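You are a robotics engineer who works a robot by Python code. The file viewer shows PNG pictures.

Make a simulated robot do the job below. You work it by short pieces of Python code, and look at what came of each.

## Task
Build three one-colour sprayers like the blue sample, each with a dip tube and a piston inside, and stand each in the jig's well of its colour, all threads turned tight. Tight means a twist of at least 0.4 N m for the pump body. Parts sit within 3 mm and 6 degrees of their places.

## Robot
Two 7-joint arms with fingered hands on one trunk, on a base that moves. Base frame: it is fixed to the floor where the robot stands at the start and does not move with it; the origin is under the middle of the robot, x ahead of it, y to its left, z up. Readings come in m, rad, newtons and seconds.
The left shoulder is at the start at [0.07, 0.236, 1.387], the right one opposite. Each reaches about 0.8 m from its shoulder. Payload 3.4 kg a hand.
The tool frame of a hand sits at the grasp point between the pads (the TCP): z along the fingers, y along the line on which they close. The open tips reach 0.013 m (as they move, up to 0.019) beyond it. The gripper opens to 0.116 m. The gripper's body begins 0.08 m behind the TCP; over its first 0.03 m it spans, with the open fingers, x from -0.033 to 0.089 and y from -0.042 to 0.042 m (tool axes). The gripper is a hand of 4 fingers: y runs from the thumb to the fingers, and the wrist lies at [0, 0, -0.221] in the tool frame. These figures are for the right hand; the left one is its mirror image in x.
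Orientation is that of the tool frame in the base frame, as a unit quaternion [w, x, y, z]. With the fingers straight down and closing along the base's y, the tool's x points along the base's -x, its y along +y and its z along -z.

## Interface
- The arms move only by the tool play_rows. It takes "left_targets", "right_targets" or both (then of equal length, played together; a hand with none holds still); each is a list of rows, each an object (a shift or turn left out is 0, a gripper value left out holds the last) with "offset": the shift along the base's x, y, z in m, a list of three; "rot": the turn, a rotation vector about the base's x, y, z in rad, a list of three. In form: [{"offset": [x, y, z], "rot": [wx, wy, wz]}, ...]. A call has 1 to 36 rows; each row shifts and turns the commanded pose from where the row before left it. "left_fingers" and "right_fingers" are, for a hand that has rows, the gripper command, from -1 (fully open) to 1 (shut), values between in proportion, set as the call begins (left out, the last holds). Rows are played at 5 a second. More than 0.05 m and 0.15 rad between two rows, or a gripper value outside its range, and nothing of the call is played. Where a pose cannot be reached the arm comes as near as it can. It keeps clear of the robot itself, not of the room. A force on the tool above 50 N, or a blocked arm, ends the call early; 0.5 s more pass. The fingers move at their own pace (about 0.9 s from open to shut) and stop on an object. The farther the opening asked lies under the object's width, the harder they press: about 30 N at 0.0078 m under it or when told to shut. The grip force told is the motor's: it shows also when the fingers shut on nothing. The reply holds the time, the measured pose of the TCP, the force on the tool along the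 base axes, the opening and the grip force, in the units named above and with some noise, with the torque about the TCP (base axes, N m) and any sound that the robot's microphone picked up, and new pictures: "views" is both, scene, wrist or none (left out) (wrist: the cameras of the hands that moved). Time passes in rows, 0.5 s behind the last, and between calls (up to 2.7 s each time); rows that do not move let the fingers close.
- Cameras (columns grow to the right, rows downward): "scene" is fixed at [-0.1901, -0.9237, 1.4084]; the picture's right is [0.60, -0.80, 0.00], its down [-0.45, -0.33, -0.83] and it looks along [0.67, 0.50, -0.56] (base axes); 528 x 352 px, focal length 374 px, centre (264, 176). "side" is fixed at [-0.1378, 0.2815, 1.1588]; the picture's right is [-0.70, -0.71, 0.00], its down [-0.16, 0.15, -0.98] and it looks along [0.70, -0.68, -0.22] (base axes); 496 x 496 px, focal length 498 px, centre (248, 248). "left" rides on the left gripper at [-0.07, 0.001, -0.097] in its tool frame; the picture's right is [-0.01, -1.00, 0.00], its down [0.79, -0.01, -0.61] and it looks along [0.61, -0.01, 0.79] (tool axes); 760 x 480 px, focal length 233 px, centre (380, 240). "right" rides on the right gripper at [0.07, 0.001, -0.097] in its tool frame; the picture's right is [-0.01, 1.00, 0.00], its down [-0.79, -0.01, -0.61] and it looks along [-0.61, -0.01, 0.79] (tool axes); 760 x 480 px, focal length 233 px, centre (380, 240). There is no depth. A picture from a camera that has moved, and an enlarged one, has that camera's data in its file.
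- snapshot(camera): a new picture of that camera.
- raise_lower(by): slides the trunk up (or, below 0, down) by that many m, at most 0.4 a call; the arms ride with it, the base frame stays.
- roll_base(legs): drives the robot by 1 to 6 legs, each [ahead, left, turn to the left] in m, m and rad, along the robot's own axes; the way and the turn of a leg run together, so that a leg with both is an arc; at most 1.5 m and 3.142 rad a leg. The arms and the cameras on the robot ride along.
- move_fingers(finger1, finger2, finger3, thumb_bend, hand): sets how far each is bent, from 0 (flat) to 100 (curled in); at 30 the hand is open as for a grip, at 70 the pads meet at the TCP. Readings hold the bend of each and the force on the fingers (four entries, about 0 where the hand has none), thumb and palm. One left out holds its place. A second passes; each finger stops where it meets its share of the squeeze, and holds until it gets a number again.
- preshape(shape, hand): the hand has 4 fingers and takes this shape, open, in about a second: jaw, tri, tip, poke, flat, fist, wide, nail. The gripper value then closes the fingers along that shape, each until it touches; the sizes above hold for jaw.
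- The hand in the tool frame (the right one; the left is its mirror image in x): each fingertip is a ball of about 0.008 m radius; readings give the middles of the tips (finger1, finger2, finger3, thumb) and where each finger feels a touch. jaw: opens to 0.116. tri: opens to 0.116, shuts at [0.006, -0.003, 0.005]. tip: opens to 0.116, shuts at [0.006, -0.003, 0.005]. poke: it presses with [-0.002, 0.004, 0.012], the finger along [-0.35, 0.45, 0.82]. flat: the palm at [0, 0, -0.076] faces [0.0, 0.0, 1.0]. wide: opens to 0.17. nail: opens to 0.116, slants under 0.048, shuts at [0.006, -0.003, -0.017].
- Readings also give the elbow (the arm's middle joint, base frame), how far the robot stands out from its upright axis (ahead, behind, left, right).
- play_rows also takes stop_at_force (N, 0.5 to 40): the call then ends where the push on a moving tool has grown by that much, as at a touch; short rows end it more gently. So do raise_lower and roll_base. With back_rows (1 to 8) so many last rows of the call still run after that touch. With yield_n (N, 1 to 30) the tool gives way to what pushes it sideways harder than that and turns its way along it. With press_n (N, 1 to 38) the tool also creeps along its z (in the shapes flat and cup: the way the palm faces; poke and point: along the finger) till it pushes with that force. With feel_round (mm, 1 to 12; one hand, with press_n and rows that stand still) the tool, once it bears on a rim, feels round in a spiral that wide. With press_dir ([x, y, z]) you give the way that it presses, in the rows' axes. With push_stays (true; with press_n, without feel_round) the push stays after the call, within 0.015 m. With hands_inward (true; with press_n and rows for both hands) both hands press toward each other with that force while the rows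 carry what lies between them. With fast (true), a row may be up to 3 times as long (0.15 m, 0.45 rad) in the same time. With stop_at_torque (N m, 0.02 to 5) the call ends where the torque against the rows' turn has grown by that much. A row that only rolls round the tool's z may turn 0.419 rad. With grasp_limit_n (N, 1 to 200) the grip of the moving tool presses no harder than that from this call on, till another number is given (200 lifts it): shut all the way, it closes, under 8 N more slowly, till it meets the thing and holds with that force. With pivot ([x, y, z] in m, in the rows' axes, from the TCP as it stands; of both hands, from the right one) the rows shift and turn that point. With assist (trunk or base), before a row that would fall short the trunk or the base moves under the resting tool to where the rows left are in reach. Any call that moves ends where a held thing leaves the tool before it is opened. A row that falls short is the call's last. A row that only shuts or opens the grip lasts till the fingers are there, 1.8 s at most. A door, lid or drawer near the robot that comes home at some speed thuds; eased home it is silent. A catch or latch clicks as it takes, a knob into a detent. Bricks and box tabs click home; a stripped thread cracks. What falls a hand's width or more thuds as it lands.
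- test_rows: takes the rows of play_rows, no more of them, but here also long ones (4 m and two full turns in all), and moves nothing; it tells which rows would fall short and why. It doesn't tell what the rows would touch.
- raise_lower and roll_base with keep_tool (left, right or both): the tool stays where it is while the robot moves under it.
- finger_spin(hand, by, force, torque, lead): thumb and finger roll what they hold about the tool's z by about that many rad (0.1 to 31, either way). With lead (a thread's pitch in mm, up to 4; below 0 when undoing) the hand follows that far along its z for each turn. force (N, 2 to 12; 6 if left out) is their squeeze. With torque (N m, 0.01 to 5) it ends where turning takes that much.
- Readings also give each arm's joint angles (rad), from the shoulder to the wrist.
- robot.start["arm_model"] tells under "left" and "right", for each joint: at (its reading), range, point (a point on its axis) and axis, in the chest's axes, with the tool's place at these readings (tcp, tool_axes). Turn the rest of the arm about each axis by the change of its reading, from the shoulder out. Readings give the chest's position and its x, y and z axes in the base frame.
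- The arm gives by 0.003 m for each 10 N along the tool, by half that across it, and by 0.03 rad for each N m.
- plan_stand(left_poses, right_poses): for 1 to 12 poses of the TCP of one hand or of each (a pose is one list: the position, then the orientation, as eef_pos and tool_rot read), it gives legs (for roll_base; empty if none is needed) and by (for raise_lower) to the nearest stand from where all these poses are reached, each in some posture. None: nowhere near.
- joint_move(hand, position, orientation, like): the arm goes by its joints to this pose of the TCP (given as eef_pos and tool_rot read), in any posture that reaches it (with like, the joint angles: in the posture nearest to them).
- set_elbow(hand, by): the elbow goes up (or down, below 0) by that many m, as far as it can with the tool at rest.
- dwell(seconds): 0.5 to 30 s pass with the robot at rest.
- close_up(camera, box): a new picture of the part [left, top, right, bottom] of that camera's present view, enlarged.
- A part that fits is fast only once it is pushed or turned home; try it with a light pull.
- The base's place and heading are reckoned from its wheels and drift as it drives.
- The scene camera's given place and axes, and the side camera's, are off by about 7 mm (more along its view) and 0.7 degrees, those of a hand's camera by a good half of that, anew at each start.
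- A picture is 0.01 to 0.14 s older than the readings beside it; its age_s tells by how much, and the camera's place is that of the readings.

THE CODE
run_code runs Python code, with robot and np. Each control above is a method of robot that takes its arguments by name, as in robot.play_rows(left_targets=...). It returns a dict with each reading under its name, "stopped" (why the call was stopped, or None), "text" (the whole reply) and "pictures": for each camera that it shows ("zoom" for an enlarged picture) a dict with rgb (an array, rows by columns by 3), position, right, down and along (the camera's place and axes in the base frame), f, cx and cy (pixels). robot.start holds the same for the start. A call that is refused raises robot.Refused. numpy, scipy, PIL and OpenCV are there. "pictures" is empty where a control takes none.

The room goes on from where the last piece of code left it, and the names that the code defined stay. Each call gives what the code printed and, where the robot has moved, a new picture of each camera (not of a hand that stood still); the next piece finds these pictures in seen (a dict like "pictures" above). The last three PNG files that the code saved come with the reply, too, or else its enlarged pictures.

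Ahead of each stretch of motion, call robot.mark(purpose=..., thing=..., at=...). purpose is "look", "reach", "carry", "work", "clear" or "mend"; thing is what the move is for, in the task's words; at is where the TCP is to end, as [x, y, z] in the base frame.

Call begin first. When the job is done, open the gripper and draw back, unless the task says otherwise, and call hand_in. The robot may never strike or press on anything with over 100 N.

Request:
begin()

```text
The code runs in /workdir/runs/start0.
clock: 0.0
left_eef_pos: [0.4375, -0.0708, 1.1656]
left_tool_rot: [0.001, 0.0, 1.0, 0.001]
left_wrist_force: [-0.5, -0.1, -0.6]
left_ft_torque: [0.0, -0.03, -0.01]
left_gripper_width: 0.1157
left_finger_force: 0.1
left_shape: jaw
left_bend: [30.0, 30.0, 30.0, 30.0]
left_finger forces: [0.0, 0.0, 0.0, 0.0, 0.0, 0.0]
left_fingertips: [[-0.0189, 0.0662, 0.0045], [0.0185, 0.066, 0.0048], [0.0186, -0.0656, 0.0053], [-0.0198, -0.0653, 0.0047]]
left_joint angles: [1.445, 0.044, -1.428, 1.417, -1.717, 1.686, -0.215]
left_elbow: [0.3423, 0.2199, 1.3569]
right_eef_pos: [0.2835, -0.4387, 1.1587]
right_tool_rot: [-0.001, -0.001, 1.0, 0.001]
right_wrist_force: [-0.5, -1.1, 0.7]
right_ft_torque: [0.0, -0.03, 0.05]
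right_gripper_width: 0.1161
right_finger_force: 0.0
right_shape: jaw
right_bend: [30.0, 30.0, 30.0, 30.0]
right_finger forces: [0.0, 0.0, 0.0, 0.0, 0.0, 0.0]
right_fingertips: [[0.0189, 0.0657, 0.0053], [-0.0189, 0.0667, 0.0048], [-0.019, -0.0665, 0.0053], [0.019, -0.0661, 0.0054]]
right_joint angles: [1.319, 2.007, -1.403, 2.29, -1.532, 1.456, 1.859]
right_elbow: [-0.0129, -0.496, 1.4151]
trunk travel left (down, up): [-0.894, 0.046]
robot x, y, heading: [0.0024, 0.0008, 0.004]
stands out: [0.533, 0.263, 0.291, 0.558]
chest position: [0.0022, -0.0039, 1.3881]
chest axes: [[1.0, 0.0, -0.0019], [0.0, 1.0, 0.0018], [0.0019, -0.0018, 1.0]]
at 0 s; pictures: scene, right, left, side
```

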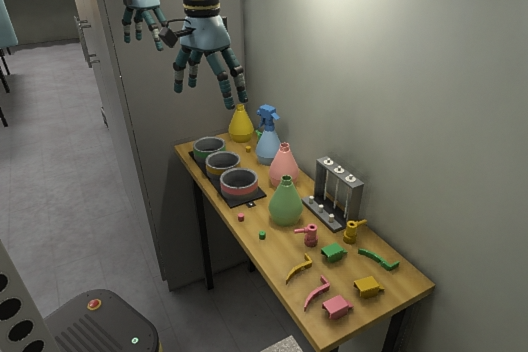

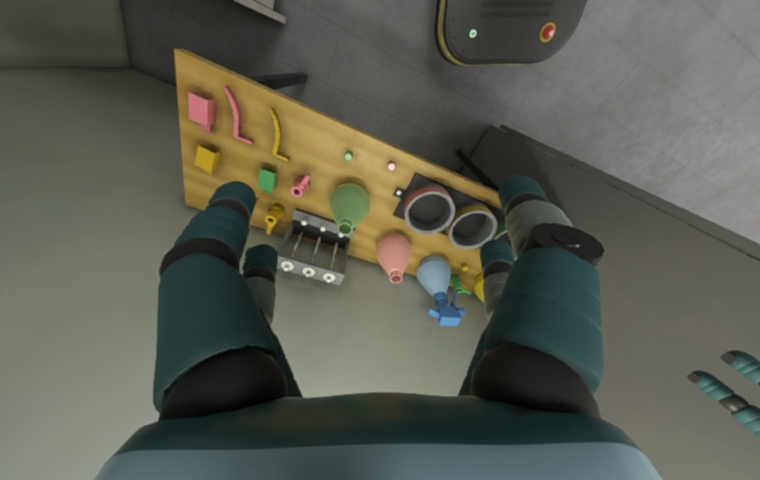

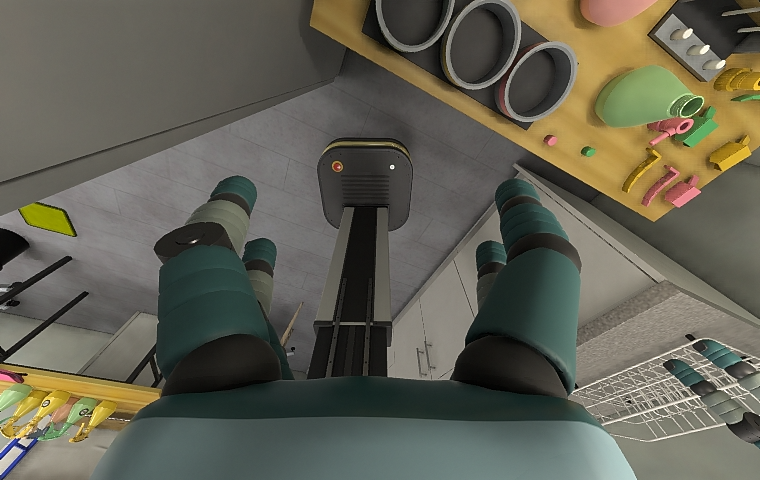

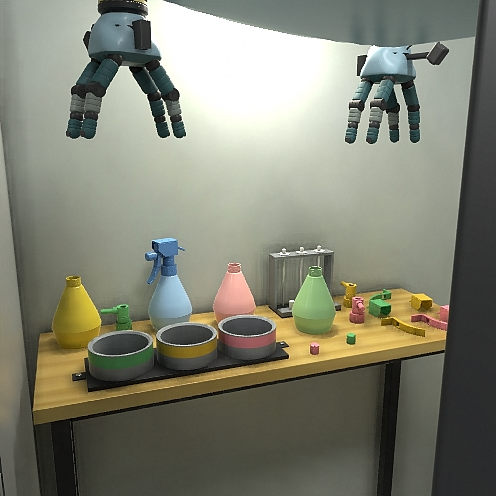

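```python
import numpy as np, json
from PIL import Image
print(robot.start.keys())
for k,v in robot.start['pictures'].items():
    print(k,{a:(b if a!='rgb' else b.shape) for a,b in v.items()})
print(robot.start['arm_model'])
def save(p,name):
    Image.fromarray(p['rgb']).save(name)
Z={}
r=robot.close_up(camera='side',box=[125,225,225,325]); print(r['text']); Z['s1']=r['pictures']['zoom']; save(Z['s1'],'s1.png')
r=robot.close_up(camera='side',box=[260,235,360,335]); Z['s2']=r['pictures']['zoom']; save(Z['s2'],'s2.png')
r=robot.close_up(camera='side',box=[335,260,455,380]); Z['s3']=r['pictures']['zoom']; save(Z['s3'],'s3.png')
print({a:(b if a!='rgb' else b.shape) for a,b in Z['s3'].items()})
```

```text
dict_keys(['stopped', 'text', 'clock', 'left_eef_pos', 'left_tool_rot', 'left_wrist_force', 'left_ft_torque', 'left_gripper_width', 'left_finger_force', 'left_shape', 'left_bend', 'left_finger forces', 'left_fingertips', 'left_joint angles', 'left_elbow', 'right_eef_pos', 'right_tool_rot', 'right_wrist_force', 'right_ft_torque', 'right_gripper_width', 'right_finger_force', 'right_shape', 'right_bend', 'right_finger forces', 'right_fingertips', 'right_joint angles', 'right_elbow', 'trunk travel left (down, up)', 'robot x, y, heading', 'stands out', 'chest position', 'chest axes', 'pictures', 'arm_model'])
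scene {'position': array([-0.1901, -0.9237,  1.4084]), 'right': array([ 0.5957, -0.8032,  0.    ]), 'down': array([-0.446 , -0.3307, -0.8317]), 'along': array([ 0.6681,  0.4954, -0.5552]), 'f': 373.5, 'cx': 264.0, 'cy': 176.0, 'age_s': 0.072, 'rgb': (352, 528, 3)}
right {'position': array([ 0.2129, -0.4409,  1.2558]), 'right': array([7.3e-03, 1.0e+00, 2.0e-04]), 'down': array([ 0.7956, -0.006 ,  0.6059]), 'along': array([ 0.6058, -0.0043, -0.7956]), 'f': 233.1, 'cx': 380.0, 'cy': 240.0, 'age_s': 0.025, 'rgb': (480, 760, 3)}
left {'position': array([ 0.5073, -0.072 ,  1.2621]), 'right': array([ 0.0091, -1.    , -0.0013]), 'down': array([-0.7948, -0.0081,  0.6068]), 'along': array([-0.6068, -0.0044, -0.7948]), 'f': 233.1, 'cx': 380.0, 'cy': 240.0, 'age_s': 0.032, 'rgb': (480, 760, 3)}
side {'position': array([-0.1378,  0.2815,  1.1588]), 'right': array([-0.7001, -0.7141,  0.    ]), 'down': array([-0.1567,  0.1536, -0.9756]), 'along': array([ 0.6967, -0.683 , -0.2194]), 'f': 498.1, 'cx': 248.0, 'cy': 248.0, 'age_s': 0.104, 'rgb': (496, 496, 3)}
{'left': {'at': [1.44583, 0.04346, -1.42733, 1.41756, -1.71705, 1.68581, -0.2138], 'range': [[-1.15192, 2.96706], [-0.40143, 2.56563], [-2.56563, 2.56563], [0.03491, 2.51327], [-2.86234, 2.86234], [-2.00713, 2.00713], [-3.00197, 3.00197]], 'point': [[0.0673, 0.1717, -0.0001], [0.0673, 0.2386, -0.0002], [0.1487, 0.2422, -0.0103], [0.3402, 0.2221, -0.0298], [0.3885, 0.1334, -0.0224], [0.432, -0.0669, 0.002], [0.4322, -0.067, -0.053]], 'axis': [[0.0, -1.0, 0.0018], [0.1227, 0.0018, 0.9924], [-0.9915, -0.0432, 0.1226], [-0.1153, -0.1446, -0.9828], [-0.2108, 0.9704, -0.1181], [0.9771, 0.2126, 0.0024], [-0.0031, 0.0027, 1.0]], 'slides': [False, False, False, False, False, False, False], 'tcp': [0.4327, -0.0674, -0.2194], 'tool_axes': [[-1.0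, -0.0003, -0.0031], [-0.0003, 1.0, -0.0027], [0.0031, -0.0027, -1.0]]}, 'right': {'at': [1.31929, 2.00713, -1.40342, 2.28952, -1.53292, 1.45526, 1.85843], 'range': [[-1.15192, 2.96706], [-0.40143, 2.56563], [-2.56563, 2.56563], [0.03491, 2.51327], [-2.86234, 2.86234], [-2.00713, 2.00713], [-3.00197, 3.00197]], 'point': [[0.0673, -0.1666, 0.0005], [0.0673, -0.2335, 0.0007], [0.0337, -0.3079, 0.0094], [-0.0187, -0.4933, 0.028], [0.0821, -0.4933, 0.0181], [0.2786, -0.4349, -0.0054], [0.2788, -0.435, -0.0604]], 'axis': [[0.0, -1.0, 0.0018], [-0.2469, -0.0018, -0.969], [-0.4096, -0.9061, 0.106], [0.0973, 0.0722, 0.9926], [0.9524, 0.2829, -0.1139], [-0.2851, 0.9585, -0.0037], [0.0023, -0.0031, -1.0]], 'slides': [False, False, False, False, False, False, False], 'tcp': [0.2791, -0.4356, -0.2268], 'tool_axes': [[-1.0, -0.0016, -0.0023], [-0.0016, 1.0, -0.0031], [0.0023, -0.0031, -1.0]]}}
4.96 times; it has an f, cx and cy of its own
{'position': array([-0.1378,  0.2815,  1.1588]), 'right': array([-0.7001, -0.7141,  0.    ]), 'down': array([-0.1567,  0.1536, -0.9756]), 'along': array([ 0.6967, -0.683 , -0.2194]), 'f': 2058.9, 'cx': -359.6, 'cy': -49.6, 'age_s': 0.104, 'rgb': (496, 496, 3)}
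at 0 s; pictures: s1.png, s2.png, s3.png
```

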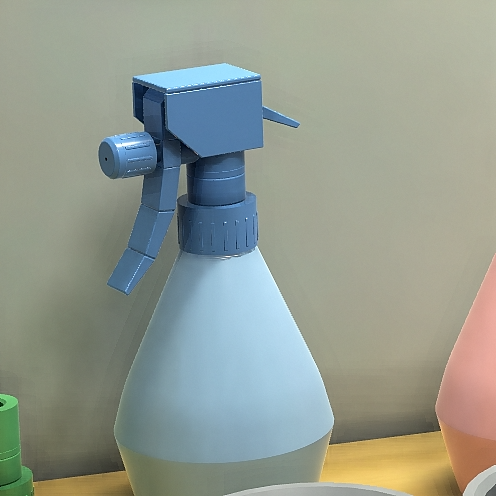

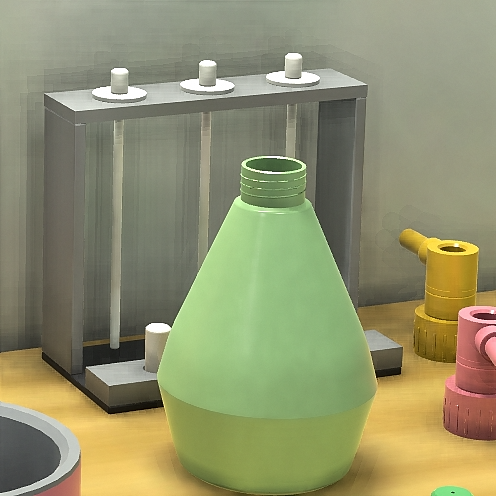

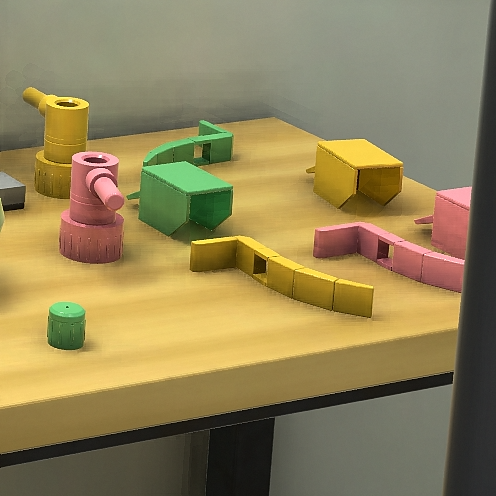

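```python
def cu(cam,box,name,scale=1):
    r=robot.close_up(camera=cam,box=[int(b) for b in box]); p=r['pictures']['zoom']; Z[name]=p
    im=Image.fromarray(p['rgb'])
    if scale!=1: im=im.resize((int(im.width*scale),int(im.height*scale)),Image.LANCZOS)
    im.save(name+'.png'); return p
cu('side',[135,228,195,288],'a1',2)
cu('scene',[240,98,300,138],'a2',2)
cu('right',[410,270,500,335],'a3',1.5)
```

```text
at 0 s; pictures: a1.png, a2.png, a3.png
```

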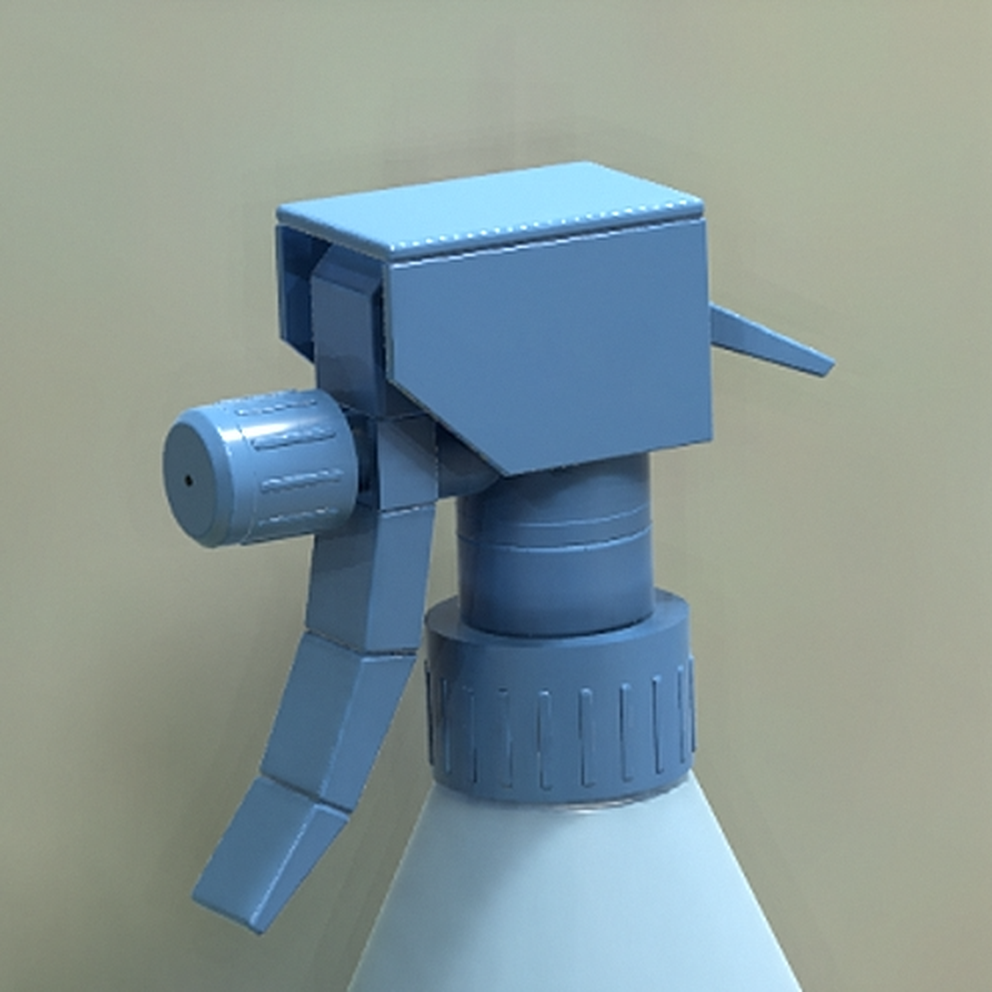

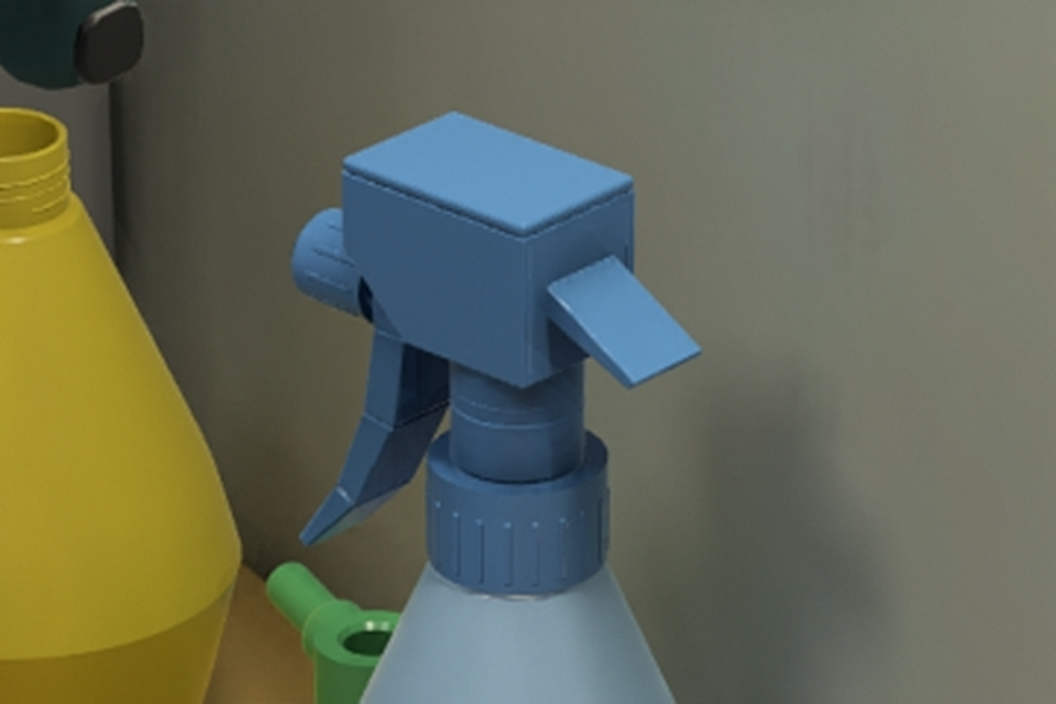

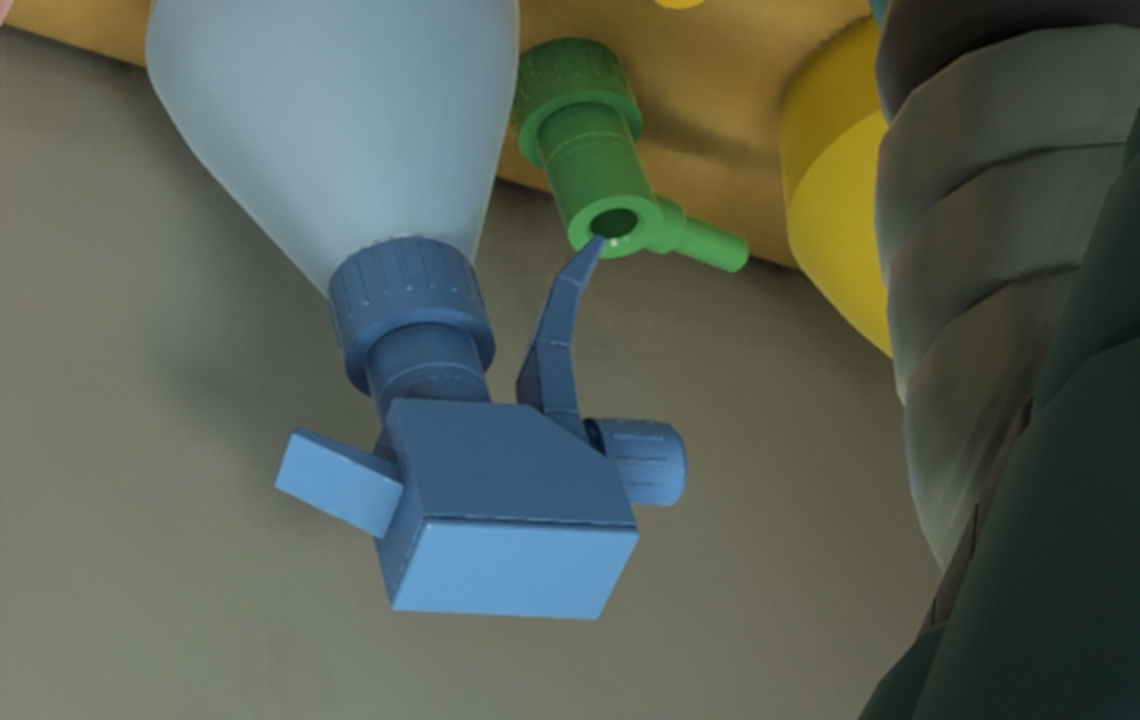

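```python
cu('scene',[275,205,410,325],'b1',2)
cu('right',[175,70,325,245],'b2',2)
cu('left',[610,60,760,220],'b3',2)
```

```text
at 0 s; pictures: b1.png, b2.png, b3.png
```

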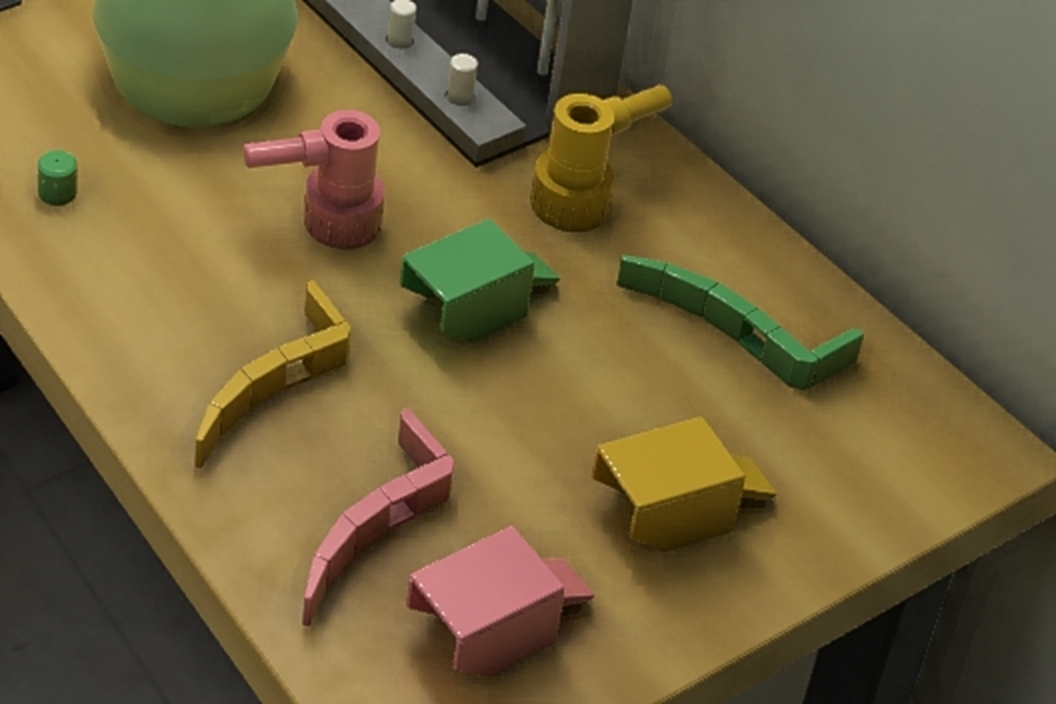

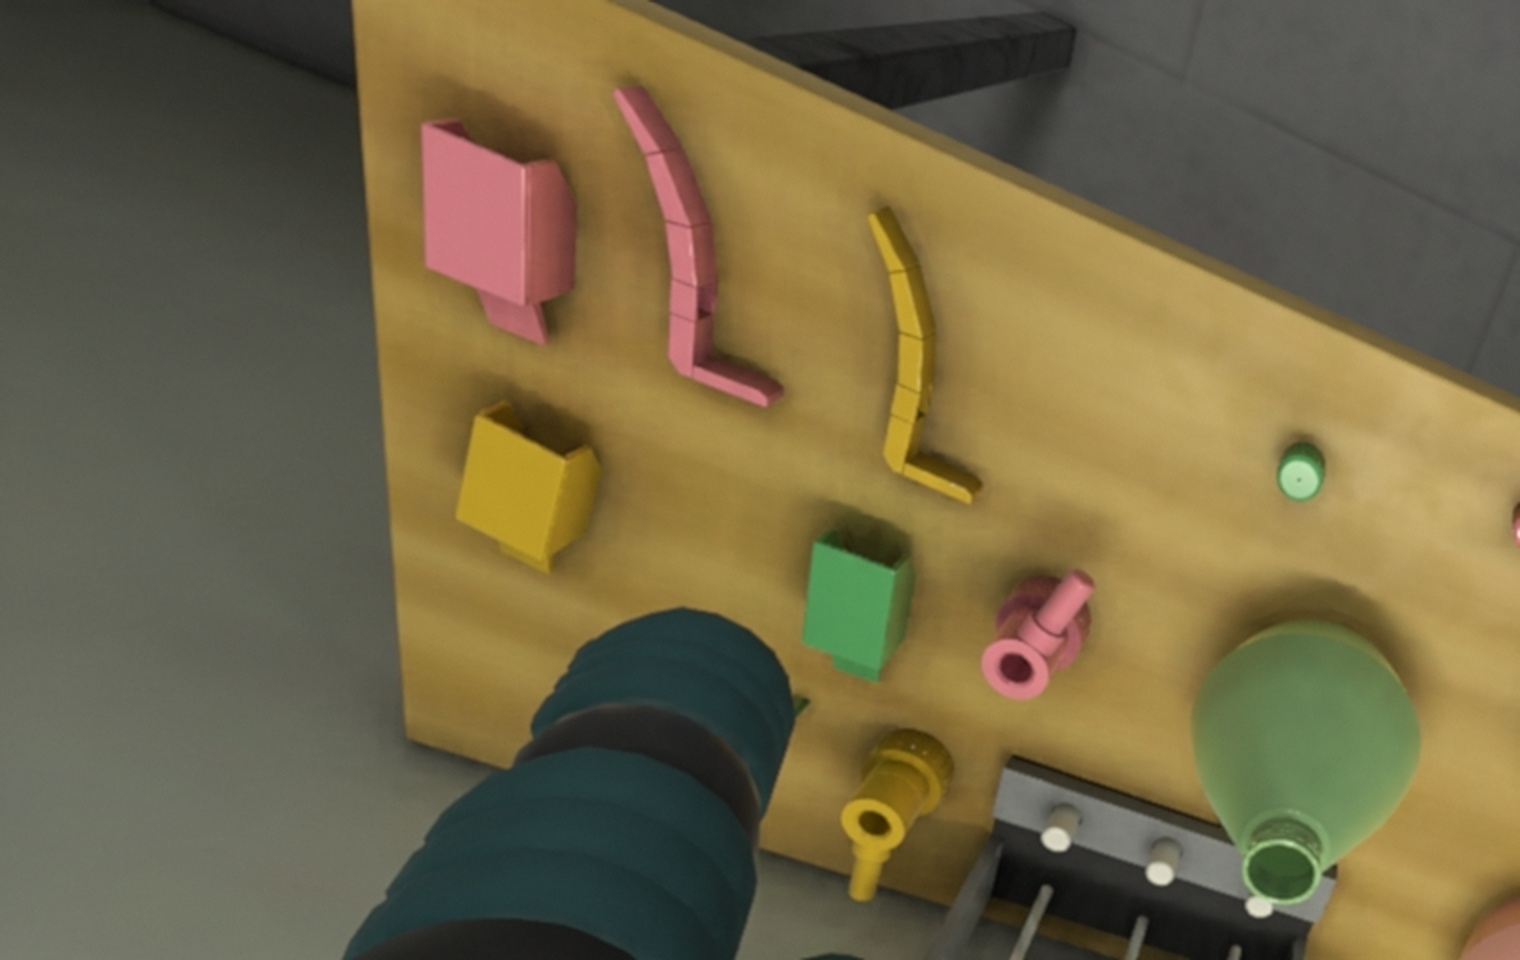

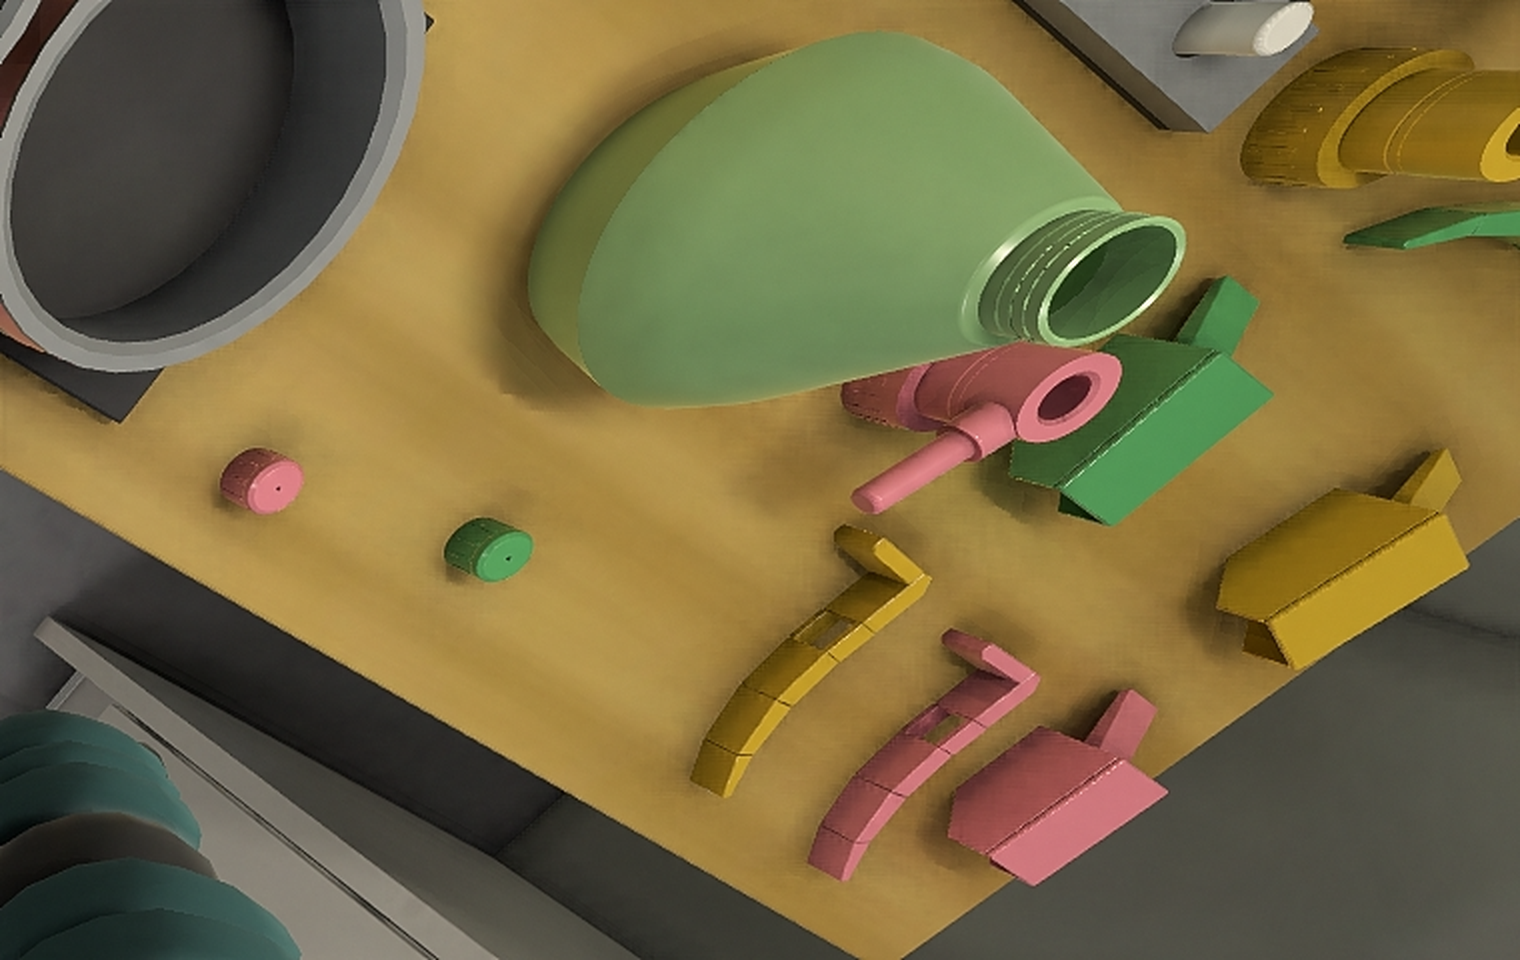

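```python
cu('scene',[170,95,310,225],'c1',2)
cu('side',[30,260,180,410],'c2',2)
cu('side',[160,290,310,400],'c3',2)
```

```text
at 0 s; pictures: c1.png, c2.png, c3.png
```

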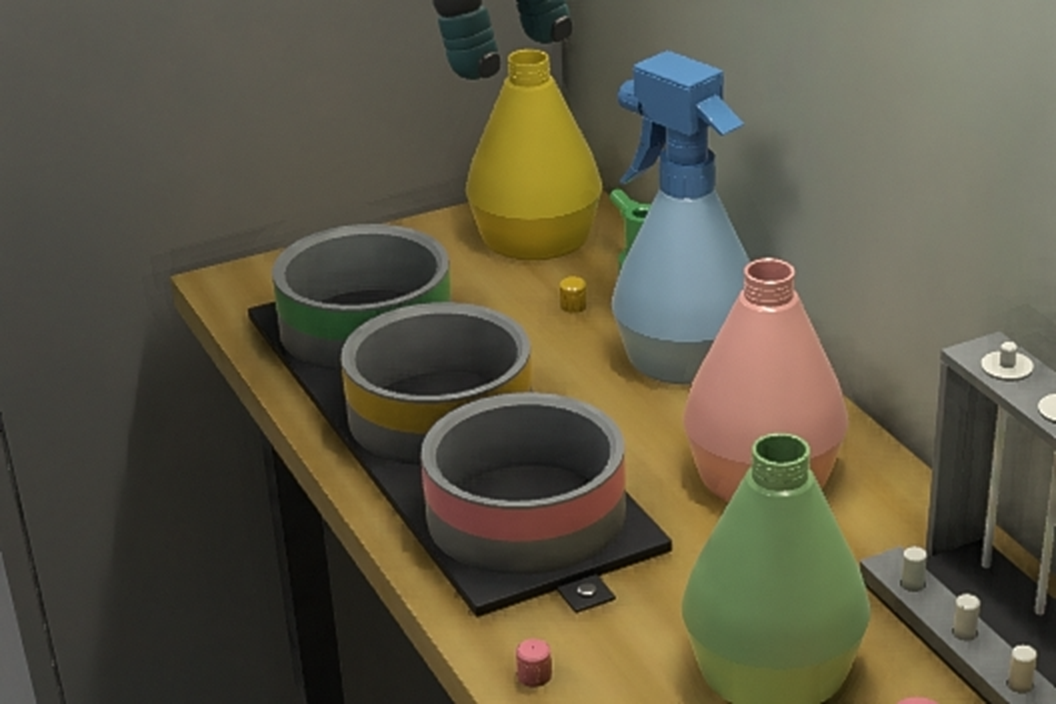

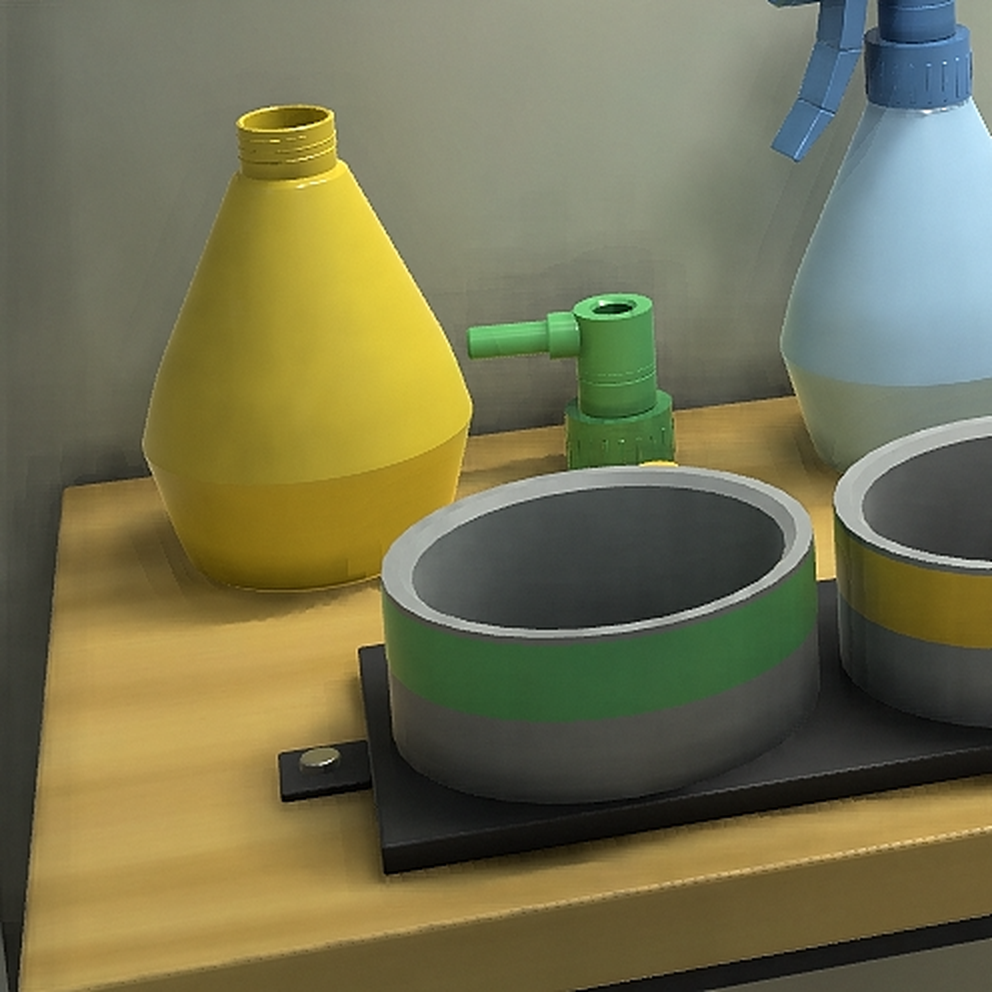

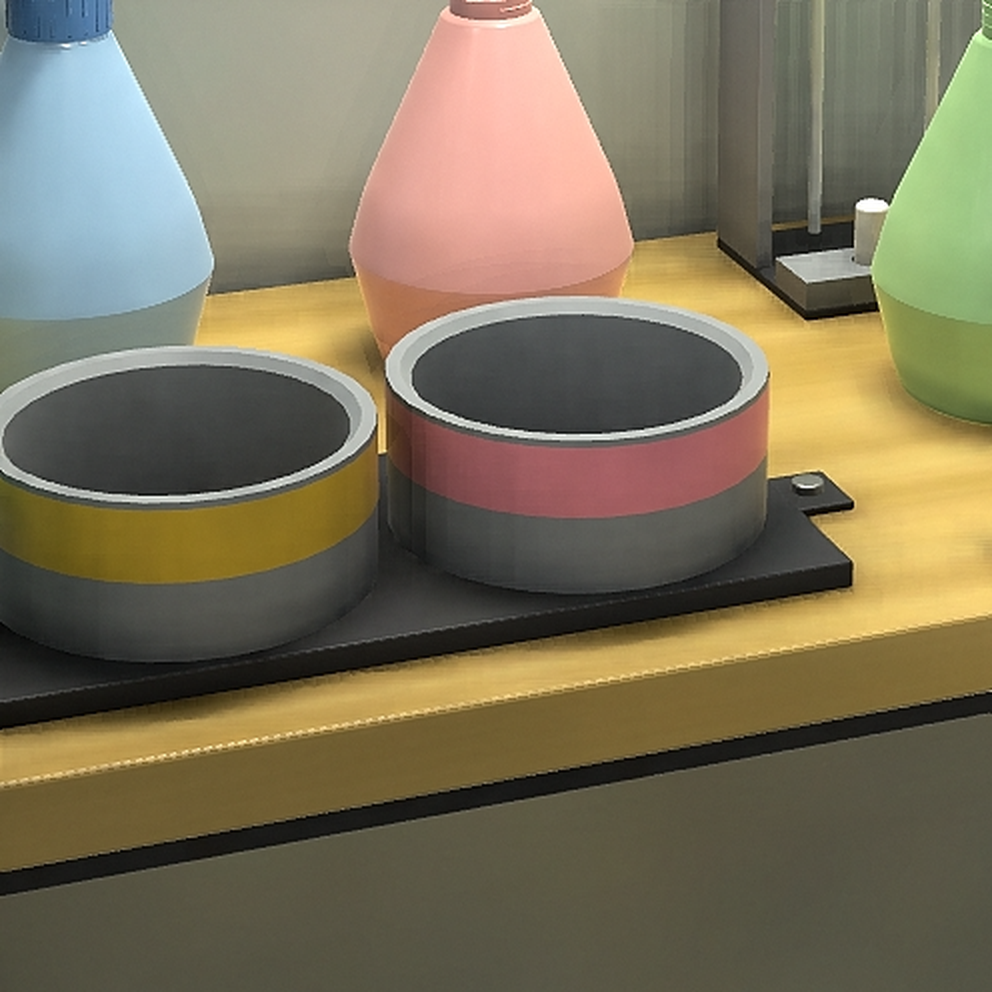

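```python
cu('scene',[290,150,380,240],'d1',2)
cu('right',[265,195,365,295],'d2',1.5)
cu('left',[300,0,600,170],'d3',2)
```

```text
at 0 s; pictures: d1.png, d2.png, d3.png
```

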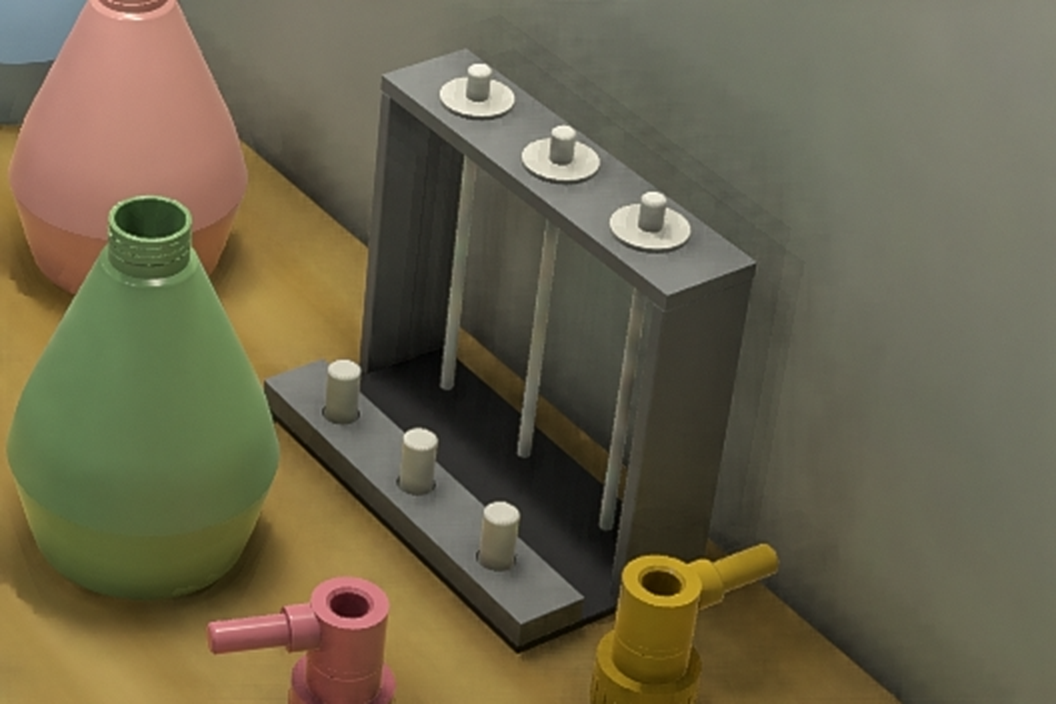

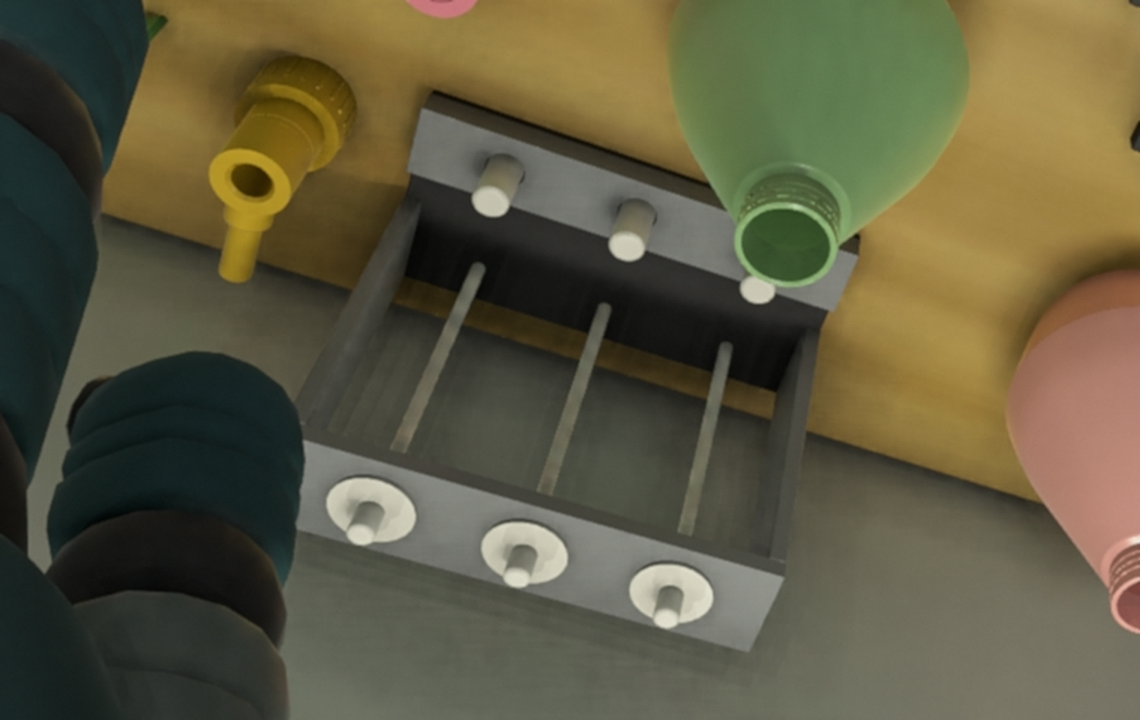

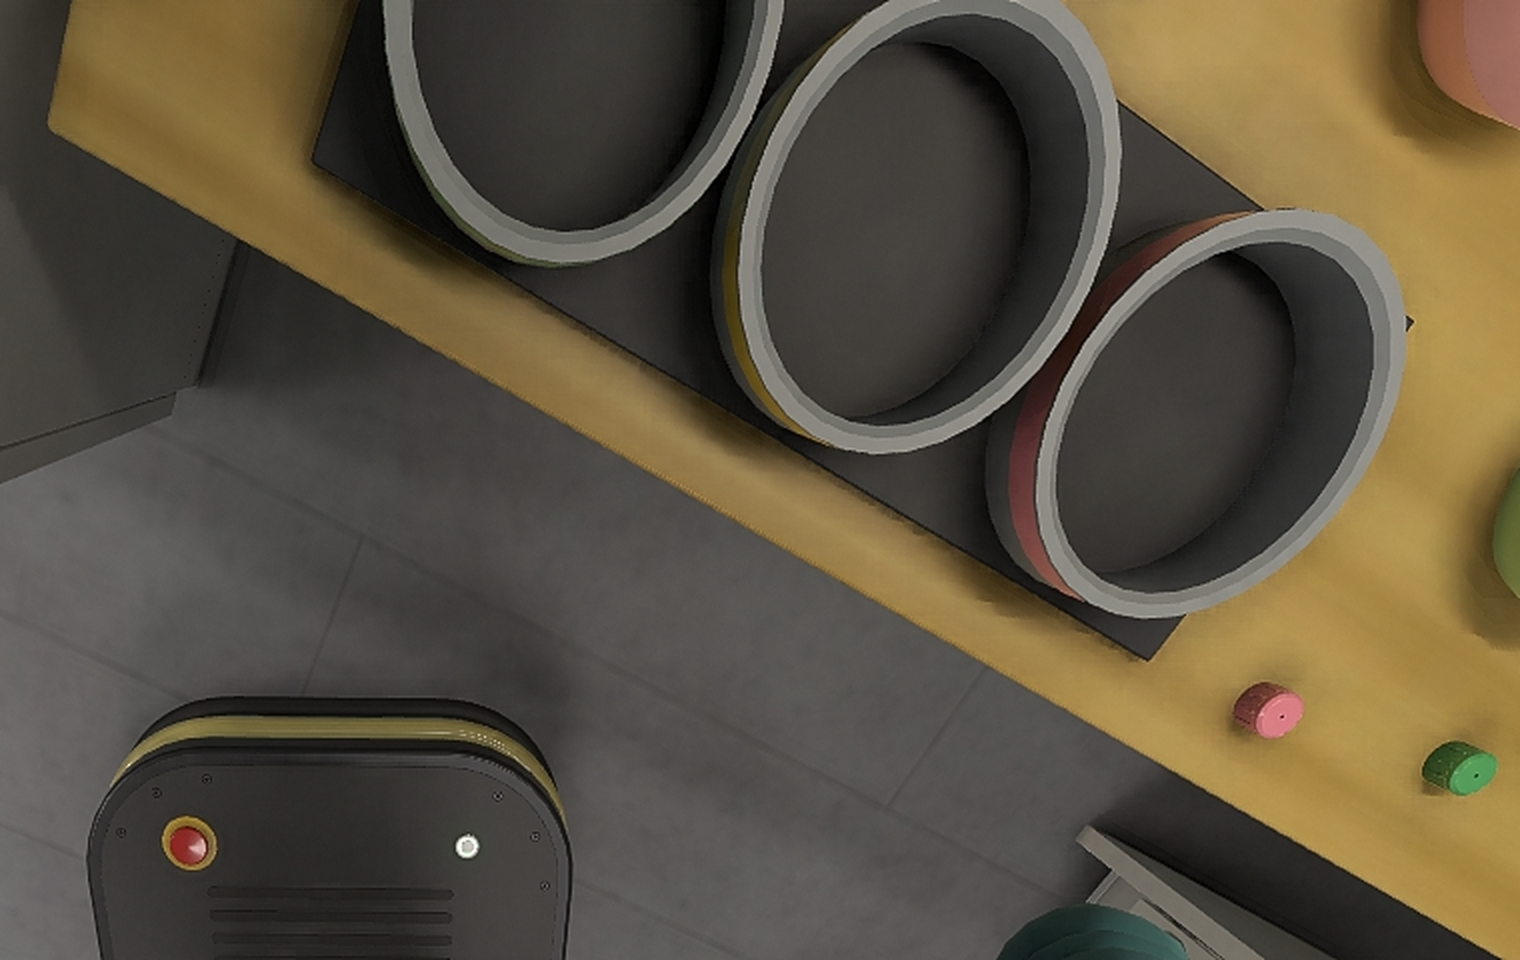

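```python
from scipy.spatial.transform import Rotation as Rot
from scipy.optimize import least_squares
np.set_printoptions(precision=4,suppress=True,linewidth=160)
SC={'a1':2,'a2':2,'a3':1.5,'b1':2,'b2':2,'b3':2,'c1':2,'c2':2,'c3':2,'d1':2,'d2':1.5,'d3':2,'s1':1,'s2':1,'s3':1}
CAM={'a1':'side','a2':'scene','a3':'right','b1':'scene','b2':'right','b3':'left','c1':'scene','c2':'side','c3':'side','d1':'scene','d2':'right','d3':'left','s1':'side','s2':'side','s3':'side'}
def cu(cam,box,name,scale=1):
    r=robot.close_up(camera=cam,box=[int(b) for b in box]); p=r['pictures']['zoom']; Z[name]=p; SC[name]=scale; CAM[name]=cam
    im=Image.fromarray(p['rgb'])
    if scale!=1: im=im.resize((int(im.width*scale),int(im.height*scale)),Image.LANCZOS)
    im.save(name+'.png'); return p
COR={c:np.zeros(6) for c in ['scene','side','left','right']}  # in camera axes: dpos, drot
def campose(name,cor=None):
    p=Z[name]; c=(cor or COR)[CAM[name]]
    R=np.array([p['right'],p['down'],p['along']]).T
    u,s,vt=np.linalg.svd(R); R=u@vt
    return np.array(p['position'])+R@c[:3], R@Rot.from_rotvec(c[3:]).as_matrix()
def proj(name,X,cor=None):
    o,R=campose(name,cor); p=Z[name]; q=(np.asarray(X)-o)@R
    return np.stack([p['f']*q[...,0]/q[...,2]+p['cx'],p['f']*q[...,1]/q[...,2]+p['cy']],-1)*SC[name]
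def ray(name,uv,cor=None):
    o,R=campose(name,cor); p=Z[name]; u,v=np.array(uv,float)/SC[name]
    d=R@np.array([(u-p['cx'])/p['f'],(v-p['cy'])/p['f'],1]); return o,d/np.linalg.norm(d)
def onz(name,uv,z):
    o,d=ray(name,uv); return o+d*(z-o[2])/d[2]
def tri(obs,cor=None,v=False):
    A=np.zeros((3,3));b=np.zeros(3); rs=[]
    for n,uv in obs.items():
        o,d=ray(n,uv,cor); M=np.eye(3)-np.outer(d,d); A+=M;b+=M@o; rs.append((M,o))
    X=np.linalg.solve(A,b)
    if v: print(X,'res mm',[round(1000*np.linalg.norm(M@(X-o)),1) for M,o in rs])
    return X
PTS={
'gnoz':dict(b1=(57,161),b2=(1299,479),b3=(508,558),s3=(67,307),d3=(1476,775)),
'pnoz':dict(c1=(534,648),b3=(278,488),d3=(1281,717)),
'ppump':dict(b1=(350,129),b2=(1016,668),b3=(1067,394),s3=(95,160),d1=(350,600)),
'ypump':dict(b1=(584,112),b2=(873,822),s3=(68,104),d1=(660,580),d2=(251,180)),
'gbot':dict(c1=(781,449),d1=(150,216),b2=(1282,869),d2=(786,244),b3=(1112,281),s2=(273,164)),
'jigFR':dict(c1=(476,607),c3=(851,563),d3=(1148,659)),
'jigFL':dict(c1=(248,310),c2=(384,848),d3=(312,161)),
't1':dict(d1=(479,69),d2=(666,617),s2=(119,71)),
't2':dict(d1=(563,131),d2=(517,576),s2=(207,63)),
't3':dict(d1=(653,197),d2=(361,534),s2=(293,56)),
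'bFN':dict(a1=(388,250),a2=(343,163),a3=(638,532)),
'bFF':dict(a1=(277,209),a2=(455,112),a3=(597,618)),
'bBN':dict(a1=(704,206),a2=(524,228),a3=(427,520)),
'bBF':dict(a1=(590,162),a2=(634,181),a3=(393,609)),
'ysFL':dict(b1=(598,447),b2=(566,458),b3=(1268,622),s3=(358,168)),
'ysFR':dict(b1=(636,505),b2=(476,415),b3=(1298,669),s3=(403,163)),
'ysBL':dict(b1=(700,419),b2=(543,565),b3=(1439,513),s3=(317,143)),
'ysBR':dict(b1=(744,475),b2=(457,517),b3=(1469,566)),
'psFL':dict(b1=(411,577),b2=(526,164),b3=(992,855)),
'psFR':dict(b1=(458,640),b2=(423,125),b3=(1033,885)),
'psBL':dict(b1=(512,527),b2=(526,304),b3=(1123,758)),
'psBR':dict(b1=(563,587),b2=(426,266),b3=(1167,791)),
'gsFL':dict(b1=(404,257),b2=(895,571),b3=(1060,487),s3=(188,193)),
'gsFR':dict(b1=(444,301),b2=(816,541),b3=(1111,525),s3=(233,186)),
'gsBL':dict(b1=(489,221),b2=(879,674),b3=(1217,350),s3=(141,168)),
'gsBR':dict(b1=(534,262),b2=(804,641),b3=(1273,394)),
'pi3':dict(d1=(501,513),d2=(490,201),b3=(1284,29),b2=(1056,836)),
'pi2':dict(d1=(420,438),d2=(626,245),b2=(1160,871)),
'pi1':dict(d1=(344,369),d2=(758,288),s2=(158,327)),
'gpump':dict(a3=(614,224),c2=(613,306),a2=(374,637)),
'ybot':dict(c1=(529,59),c2=(286,118)),
}
for k,o in PTS.items():
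    print(k,end=' '); tri(o,v=True)
```

```text
gnoz [ 0.3664 -0.5037  0.7777] res mm [np.float64(3.4), np.float64(2.8), np.float64(2.6), np.float64(7.4), np.float64(2.6)]
pnoz [ 0.386  -0.4176  0.7741] res mm [np.float64(3.0), np.float64(1.3), np.float64(1.7)]
ppump [ 0.4249 -0.6124  0.8109] res mm [np.float64(2.8), np.float64(2.6), np.float64(2.5), np.float64(7.2), np.float64(2.0)]
ypump [ 0.4919 -0.686   0.8117] res mm [np.float64(3.6), np.float64(2.4), np.float64(6.7), np.float64(4.0), np.float64(2.2)]
gbot [ 0.4642 -0.5085  0.8902] res mm [np.float64(2.9), np.float64(2.1), np.float64(1.0), np.float64(0.7), np.float64(2.8), np.float64(7.8)]
jigFR [ 0.4072 -0.3622  0.7662] res mm [np.float64(4.6), np.float64(5.7), np.float64(4.0)]
jigFL [ 0.5503 -0.0439  0.7651] res mm [np.float64(6.1), np.float64(5.8), np.float64(5.4)]
t1 [ 0.5949 -0.5564  0.9017] res mm [np.float64(4.8), np.float64(1.2), np.float64(5.3)]
t2 [ 0.5762 -0.5977  0.9021] res mm [np.float64(5.1), np.float64(1.6), np.float64(5.5)]
t3 [ 0.5576 -0.6391  0.9024] res mm [np.float64(5.2), np.float64(2.1), np.float64(5.3)]
bFN [ 0.6703 -0.2654  0.9474] res mm [np.float64(5.4), np.float64(5.5), np.float64(3.0)]
bFF [ 0.699  -0.2686  0.948 ] res mm [np.float64(5.0), np.float64(5.5), np.float64(3.2)]
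bBN [ 0.6657 -0.3083  0.9475] res mm [np.float64(5.1), np.float64(5.0), np.float64(2.8)]
bBF [ 0.6941 -0.3116  0.9482] res mm [np.float64(5.2), np.float64(5.9), np.float64(2.9)]
ysFL [ 0.3517 -0.7604  0.7913] res mm [np.float64(3.9), np.float64(3.6), np.float64(2.6), np.float64(6.2)]
ysFR [ 0.3361 -0.7829  0.7928] res mm [np.float64(4.9), np.float64(4.6), np.float64(2.4), np.float64(6.8)]
ysBL [ 0.3883 -0.7845  0.7914] res mm [np.float64(5.8), np.float64(5.0), np.float64(3.5), np.float64(6.7)]
ysBR [ 0.369  -0.8093  0.7919] res mm [np.float64(3.2), np.float64(4.2), np.float64(1.1)]
psFL [ 0.2604 -0.7357  0.7906] res mm [np.float64(1.9), np.float64(2.5), np.float64(0.9)]
psFR [ 0.2485 -0.7607  0.7915] res mm [np.float64(3.0), np.float64(4.2), np.float64(1.4)]
psBL [ 0.2998 -0.7535  0.7904] res mm [np.float64(2.2), np.float64(3.2), np.float64(1.2)]
psBR [ 0.2876 -0.7791  0.7916] res mm [np.float64(2.8), np.float64(4.1), np.float64(1.5)]
gsFL [ 0.3946 -0.6566  0.7904] res mm [np.float64(4.0), np.float64(2.9), np.float64(3.2), np.float64(7.0)]
gsFR [ 0.3827 -0.6816  0.7913] res mm [np.float64(4.3), np.float64(3.4), np.float64(2.6), np.float64(6.8)]
gsBL [ 0.4347 -0.6739  0.7903] res mm [np.float64(5.1), np.float64(3.9), np.float64(3.9), np.float64(6.9)]
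gsBR [ 0.42   -0.7012  0.7898] res mm [np.float64(1.7), np.float64(2.9), np.float64(1.3)]
pi3 [ 0.5105 -0.6217  0.7924] res mm [np.float64(2.0), np.float64(2.8), np.float64(2.3), np.float64(1.6)]
pi2 [ 0.5306 -0.5807  0.7913] res mm [np.float64(2.1), np.float64(1.4), np.float64(0.7)]
pi1 [ 0.5515 -0.538   0.7924] res mm [np.float64(4.4), np.float64(1.9), np.float64(6.0)]
gpump [ 0.7399 -0.2191  0.8099] res mm [np.float64(3.7), np.float64(5.9), np.float64(4.8)]
ybot [ 0.7496 -0.123   0.889 ] res mm [np.float64(5.4), np.float64(5.4)]
at 0 s; pictures: none, as the robot has not moved
```

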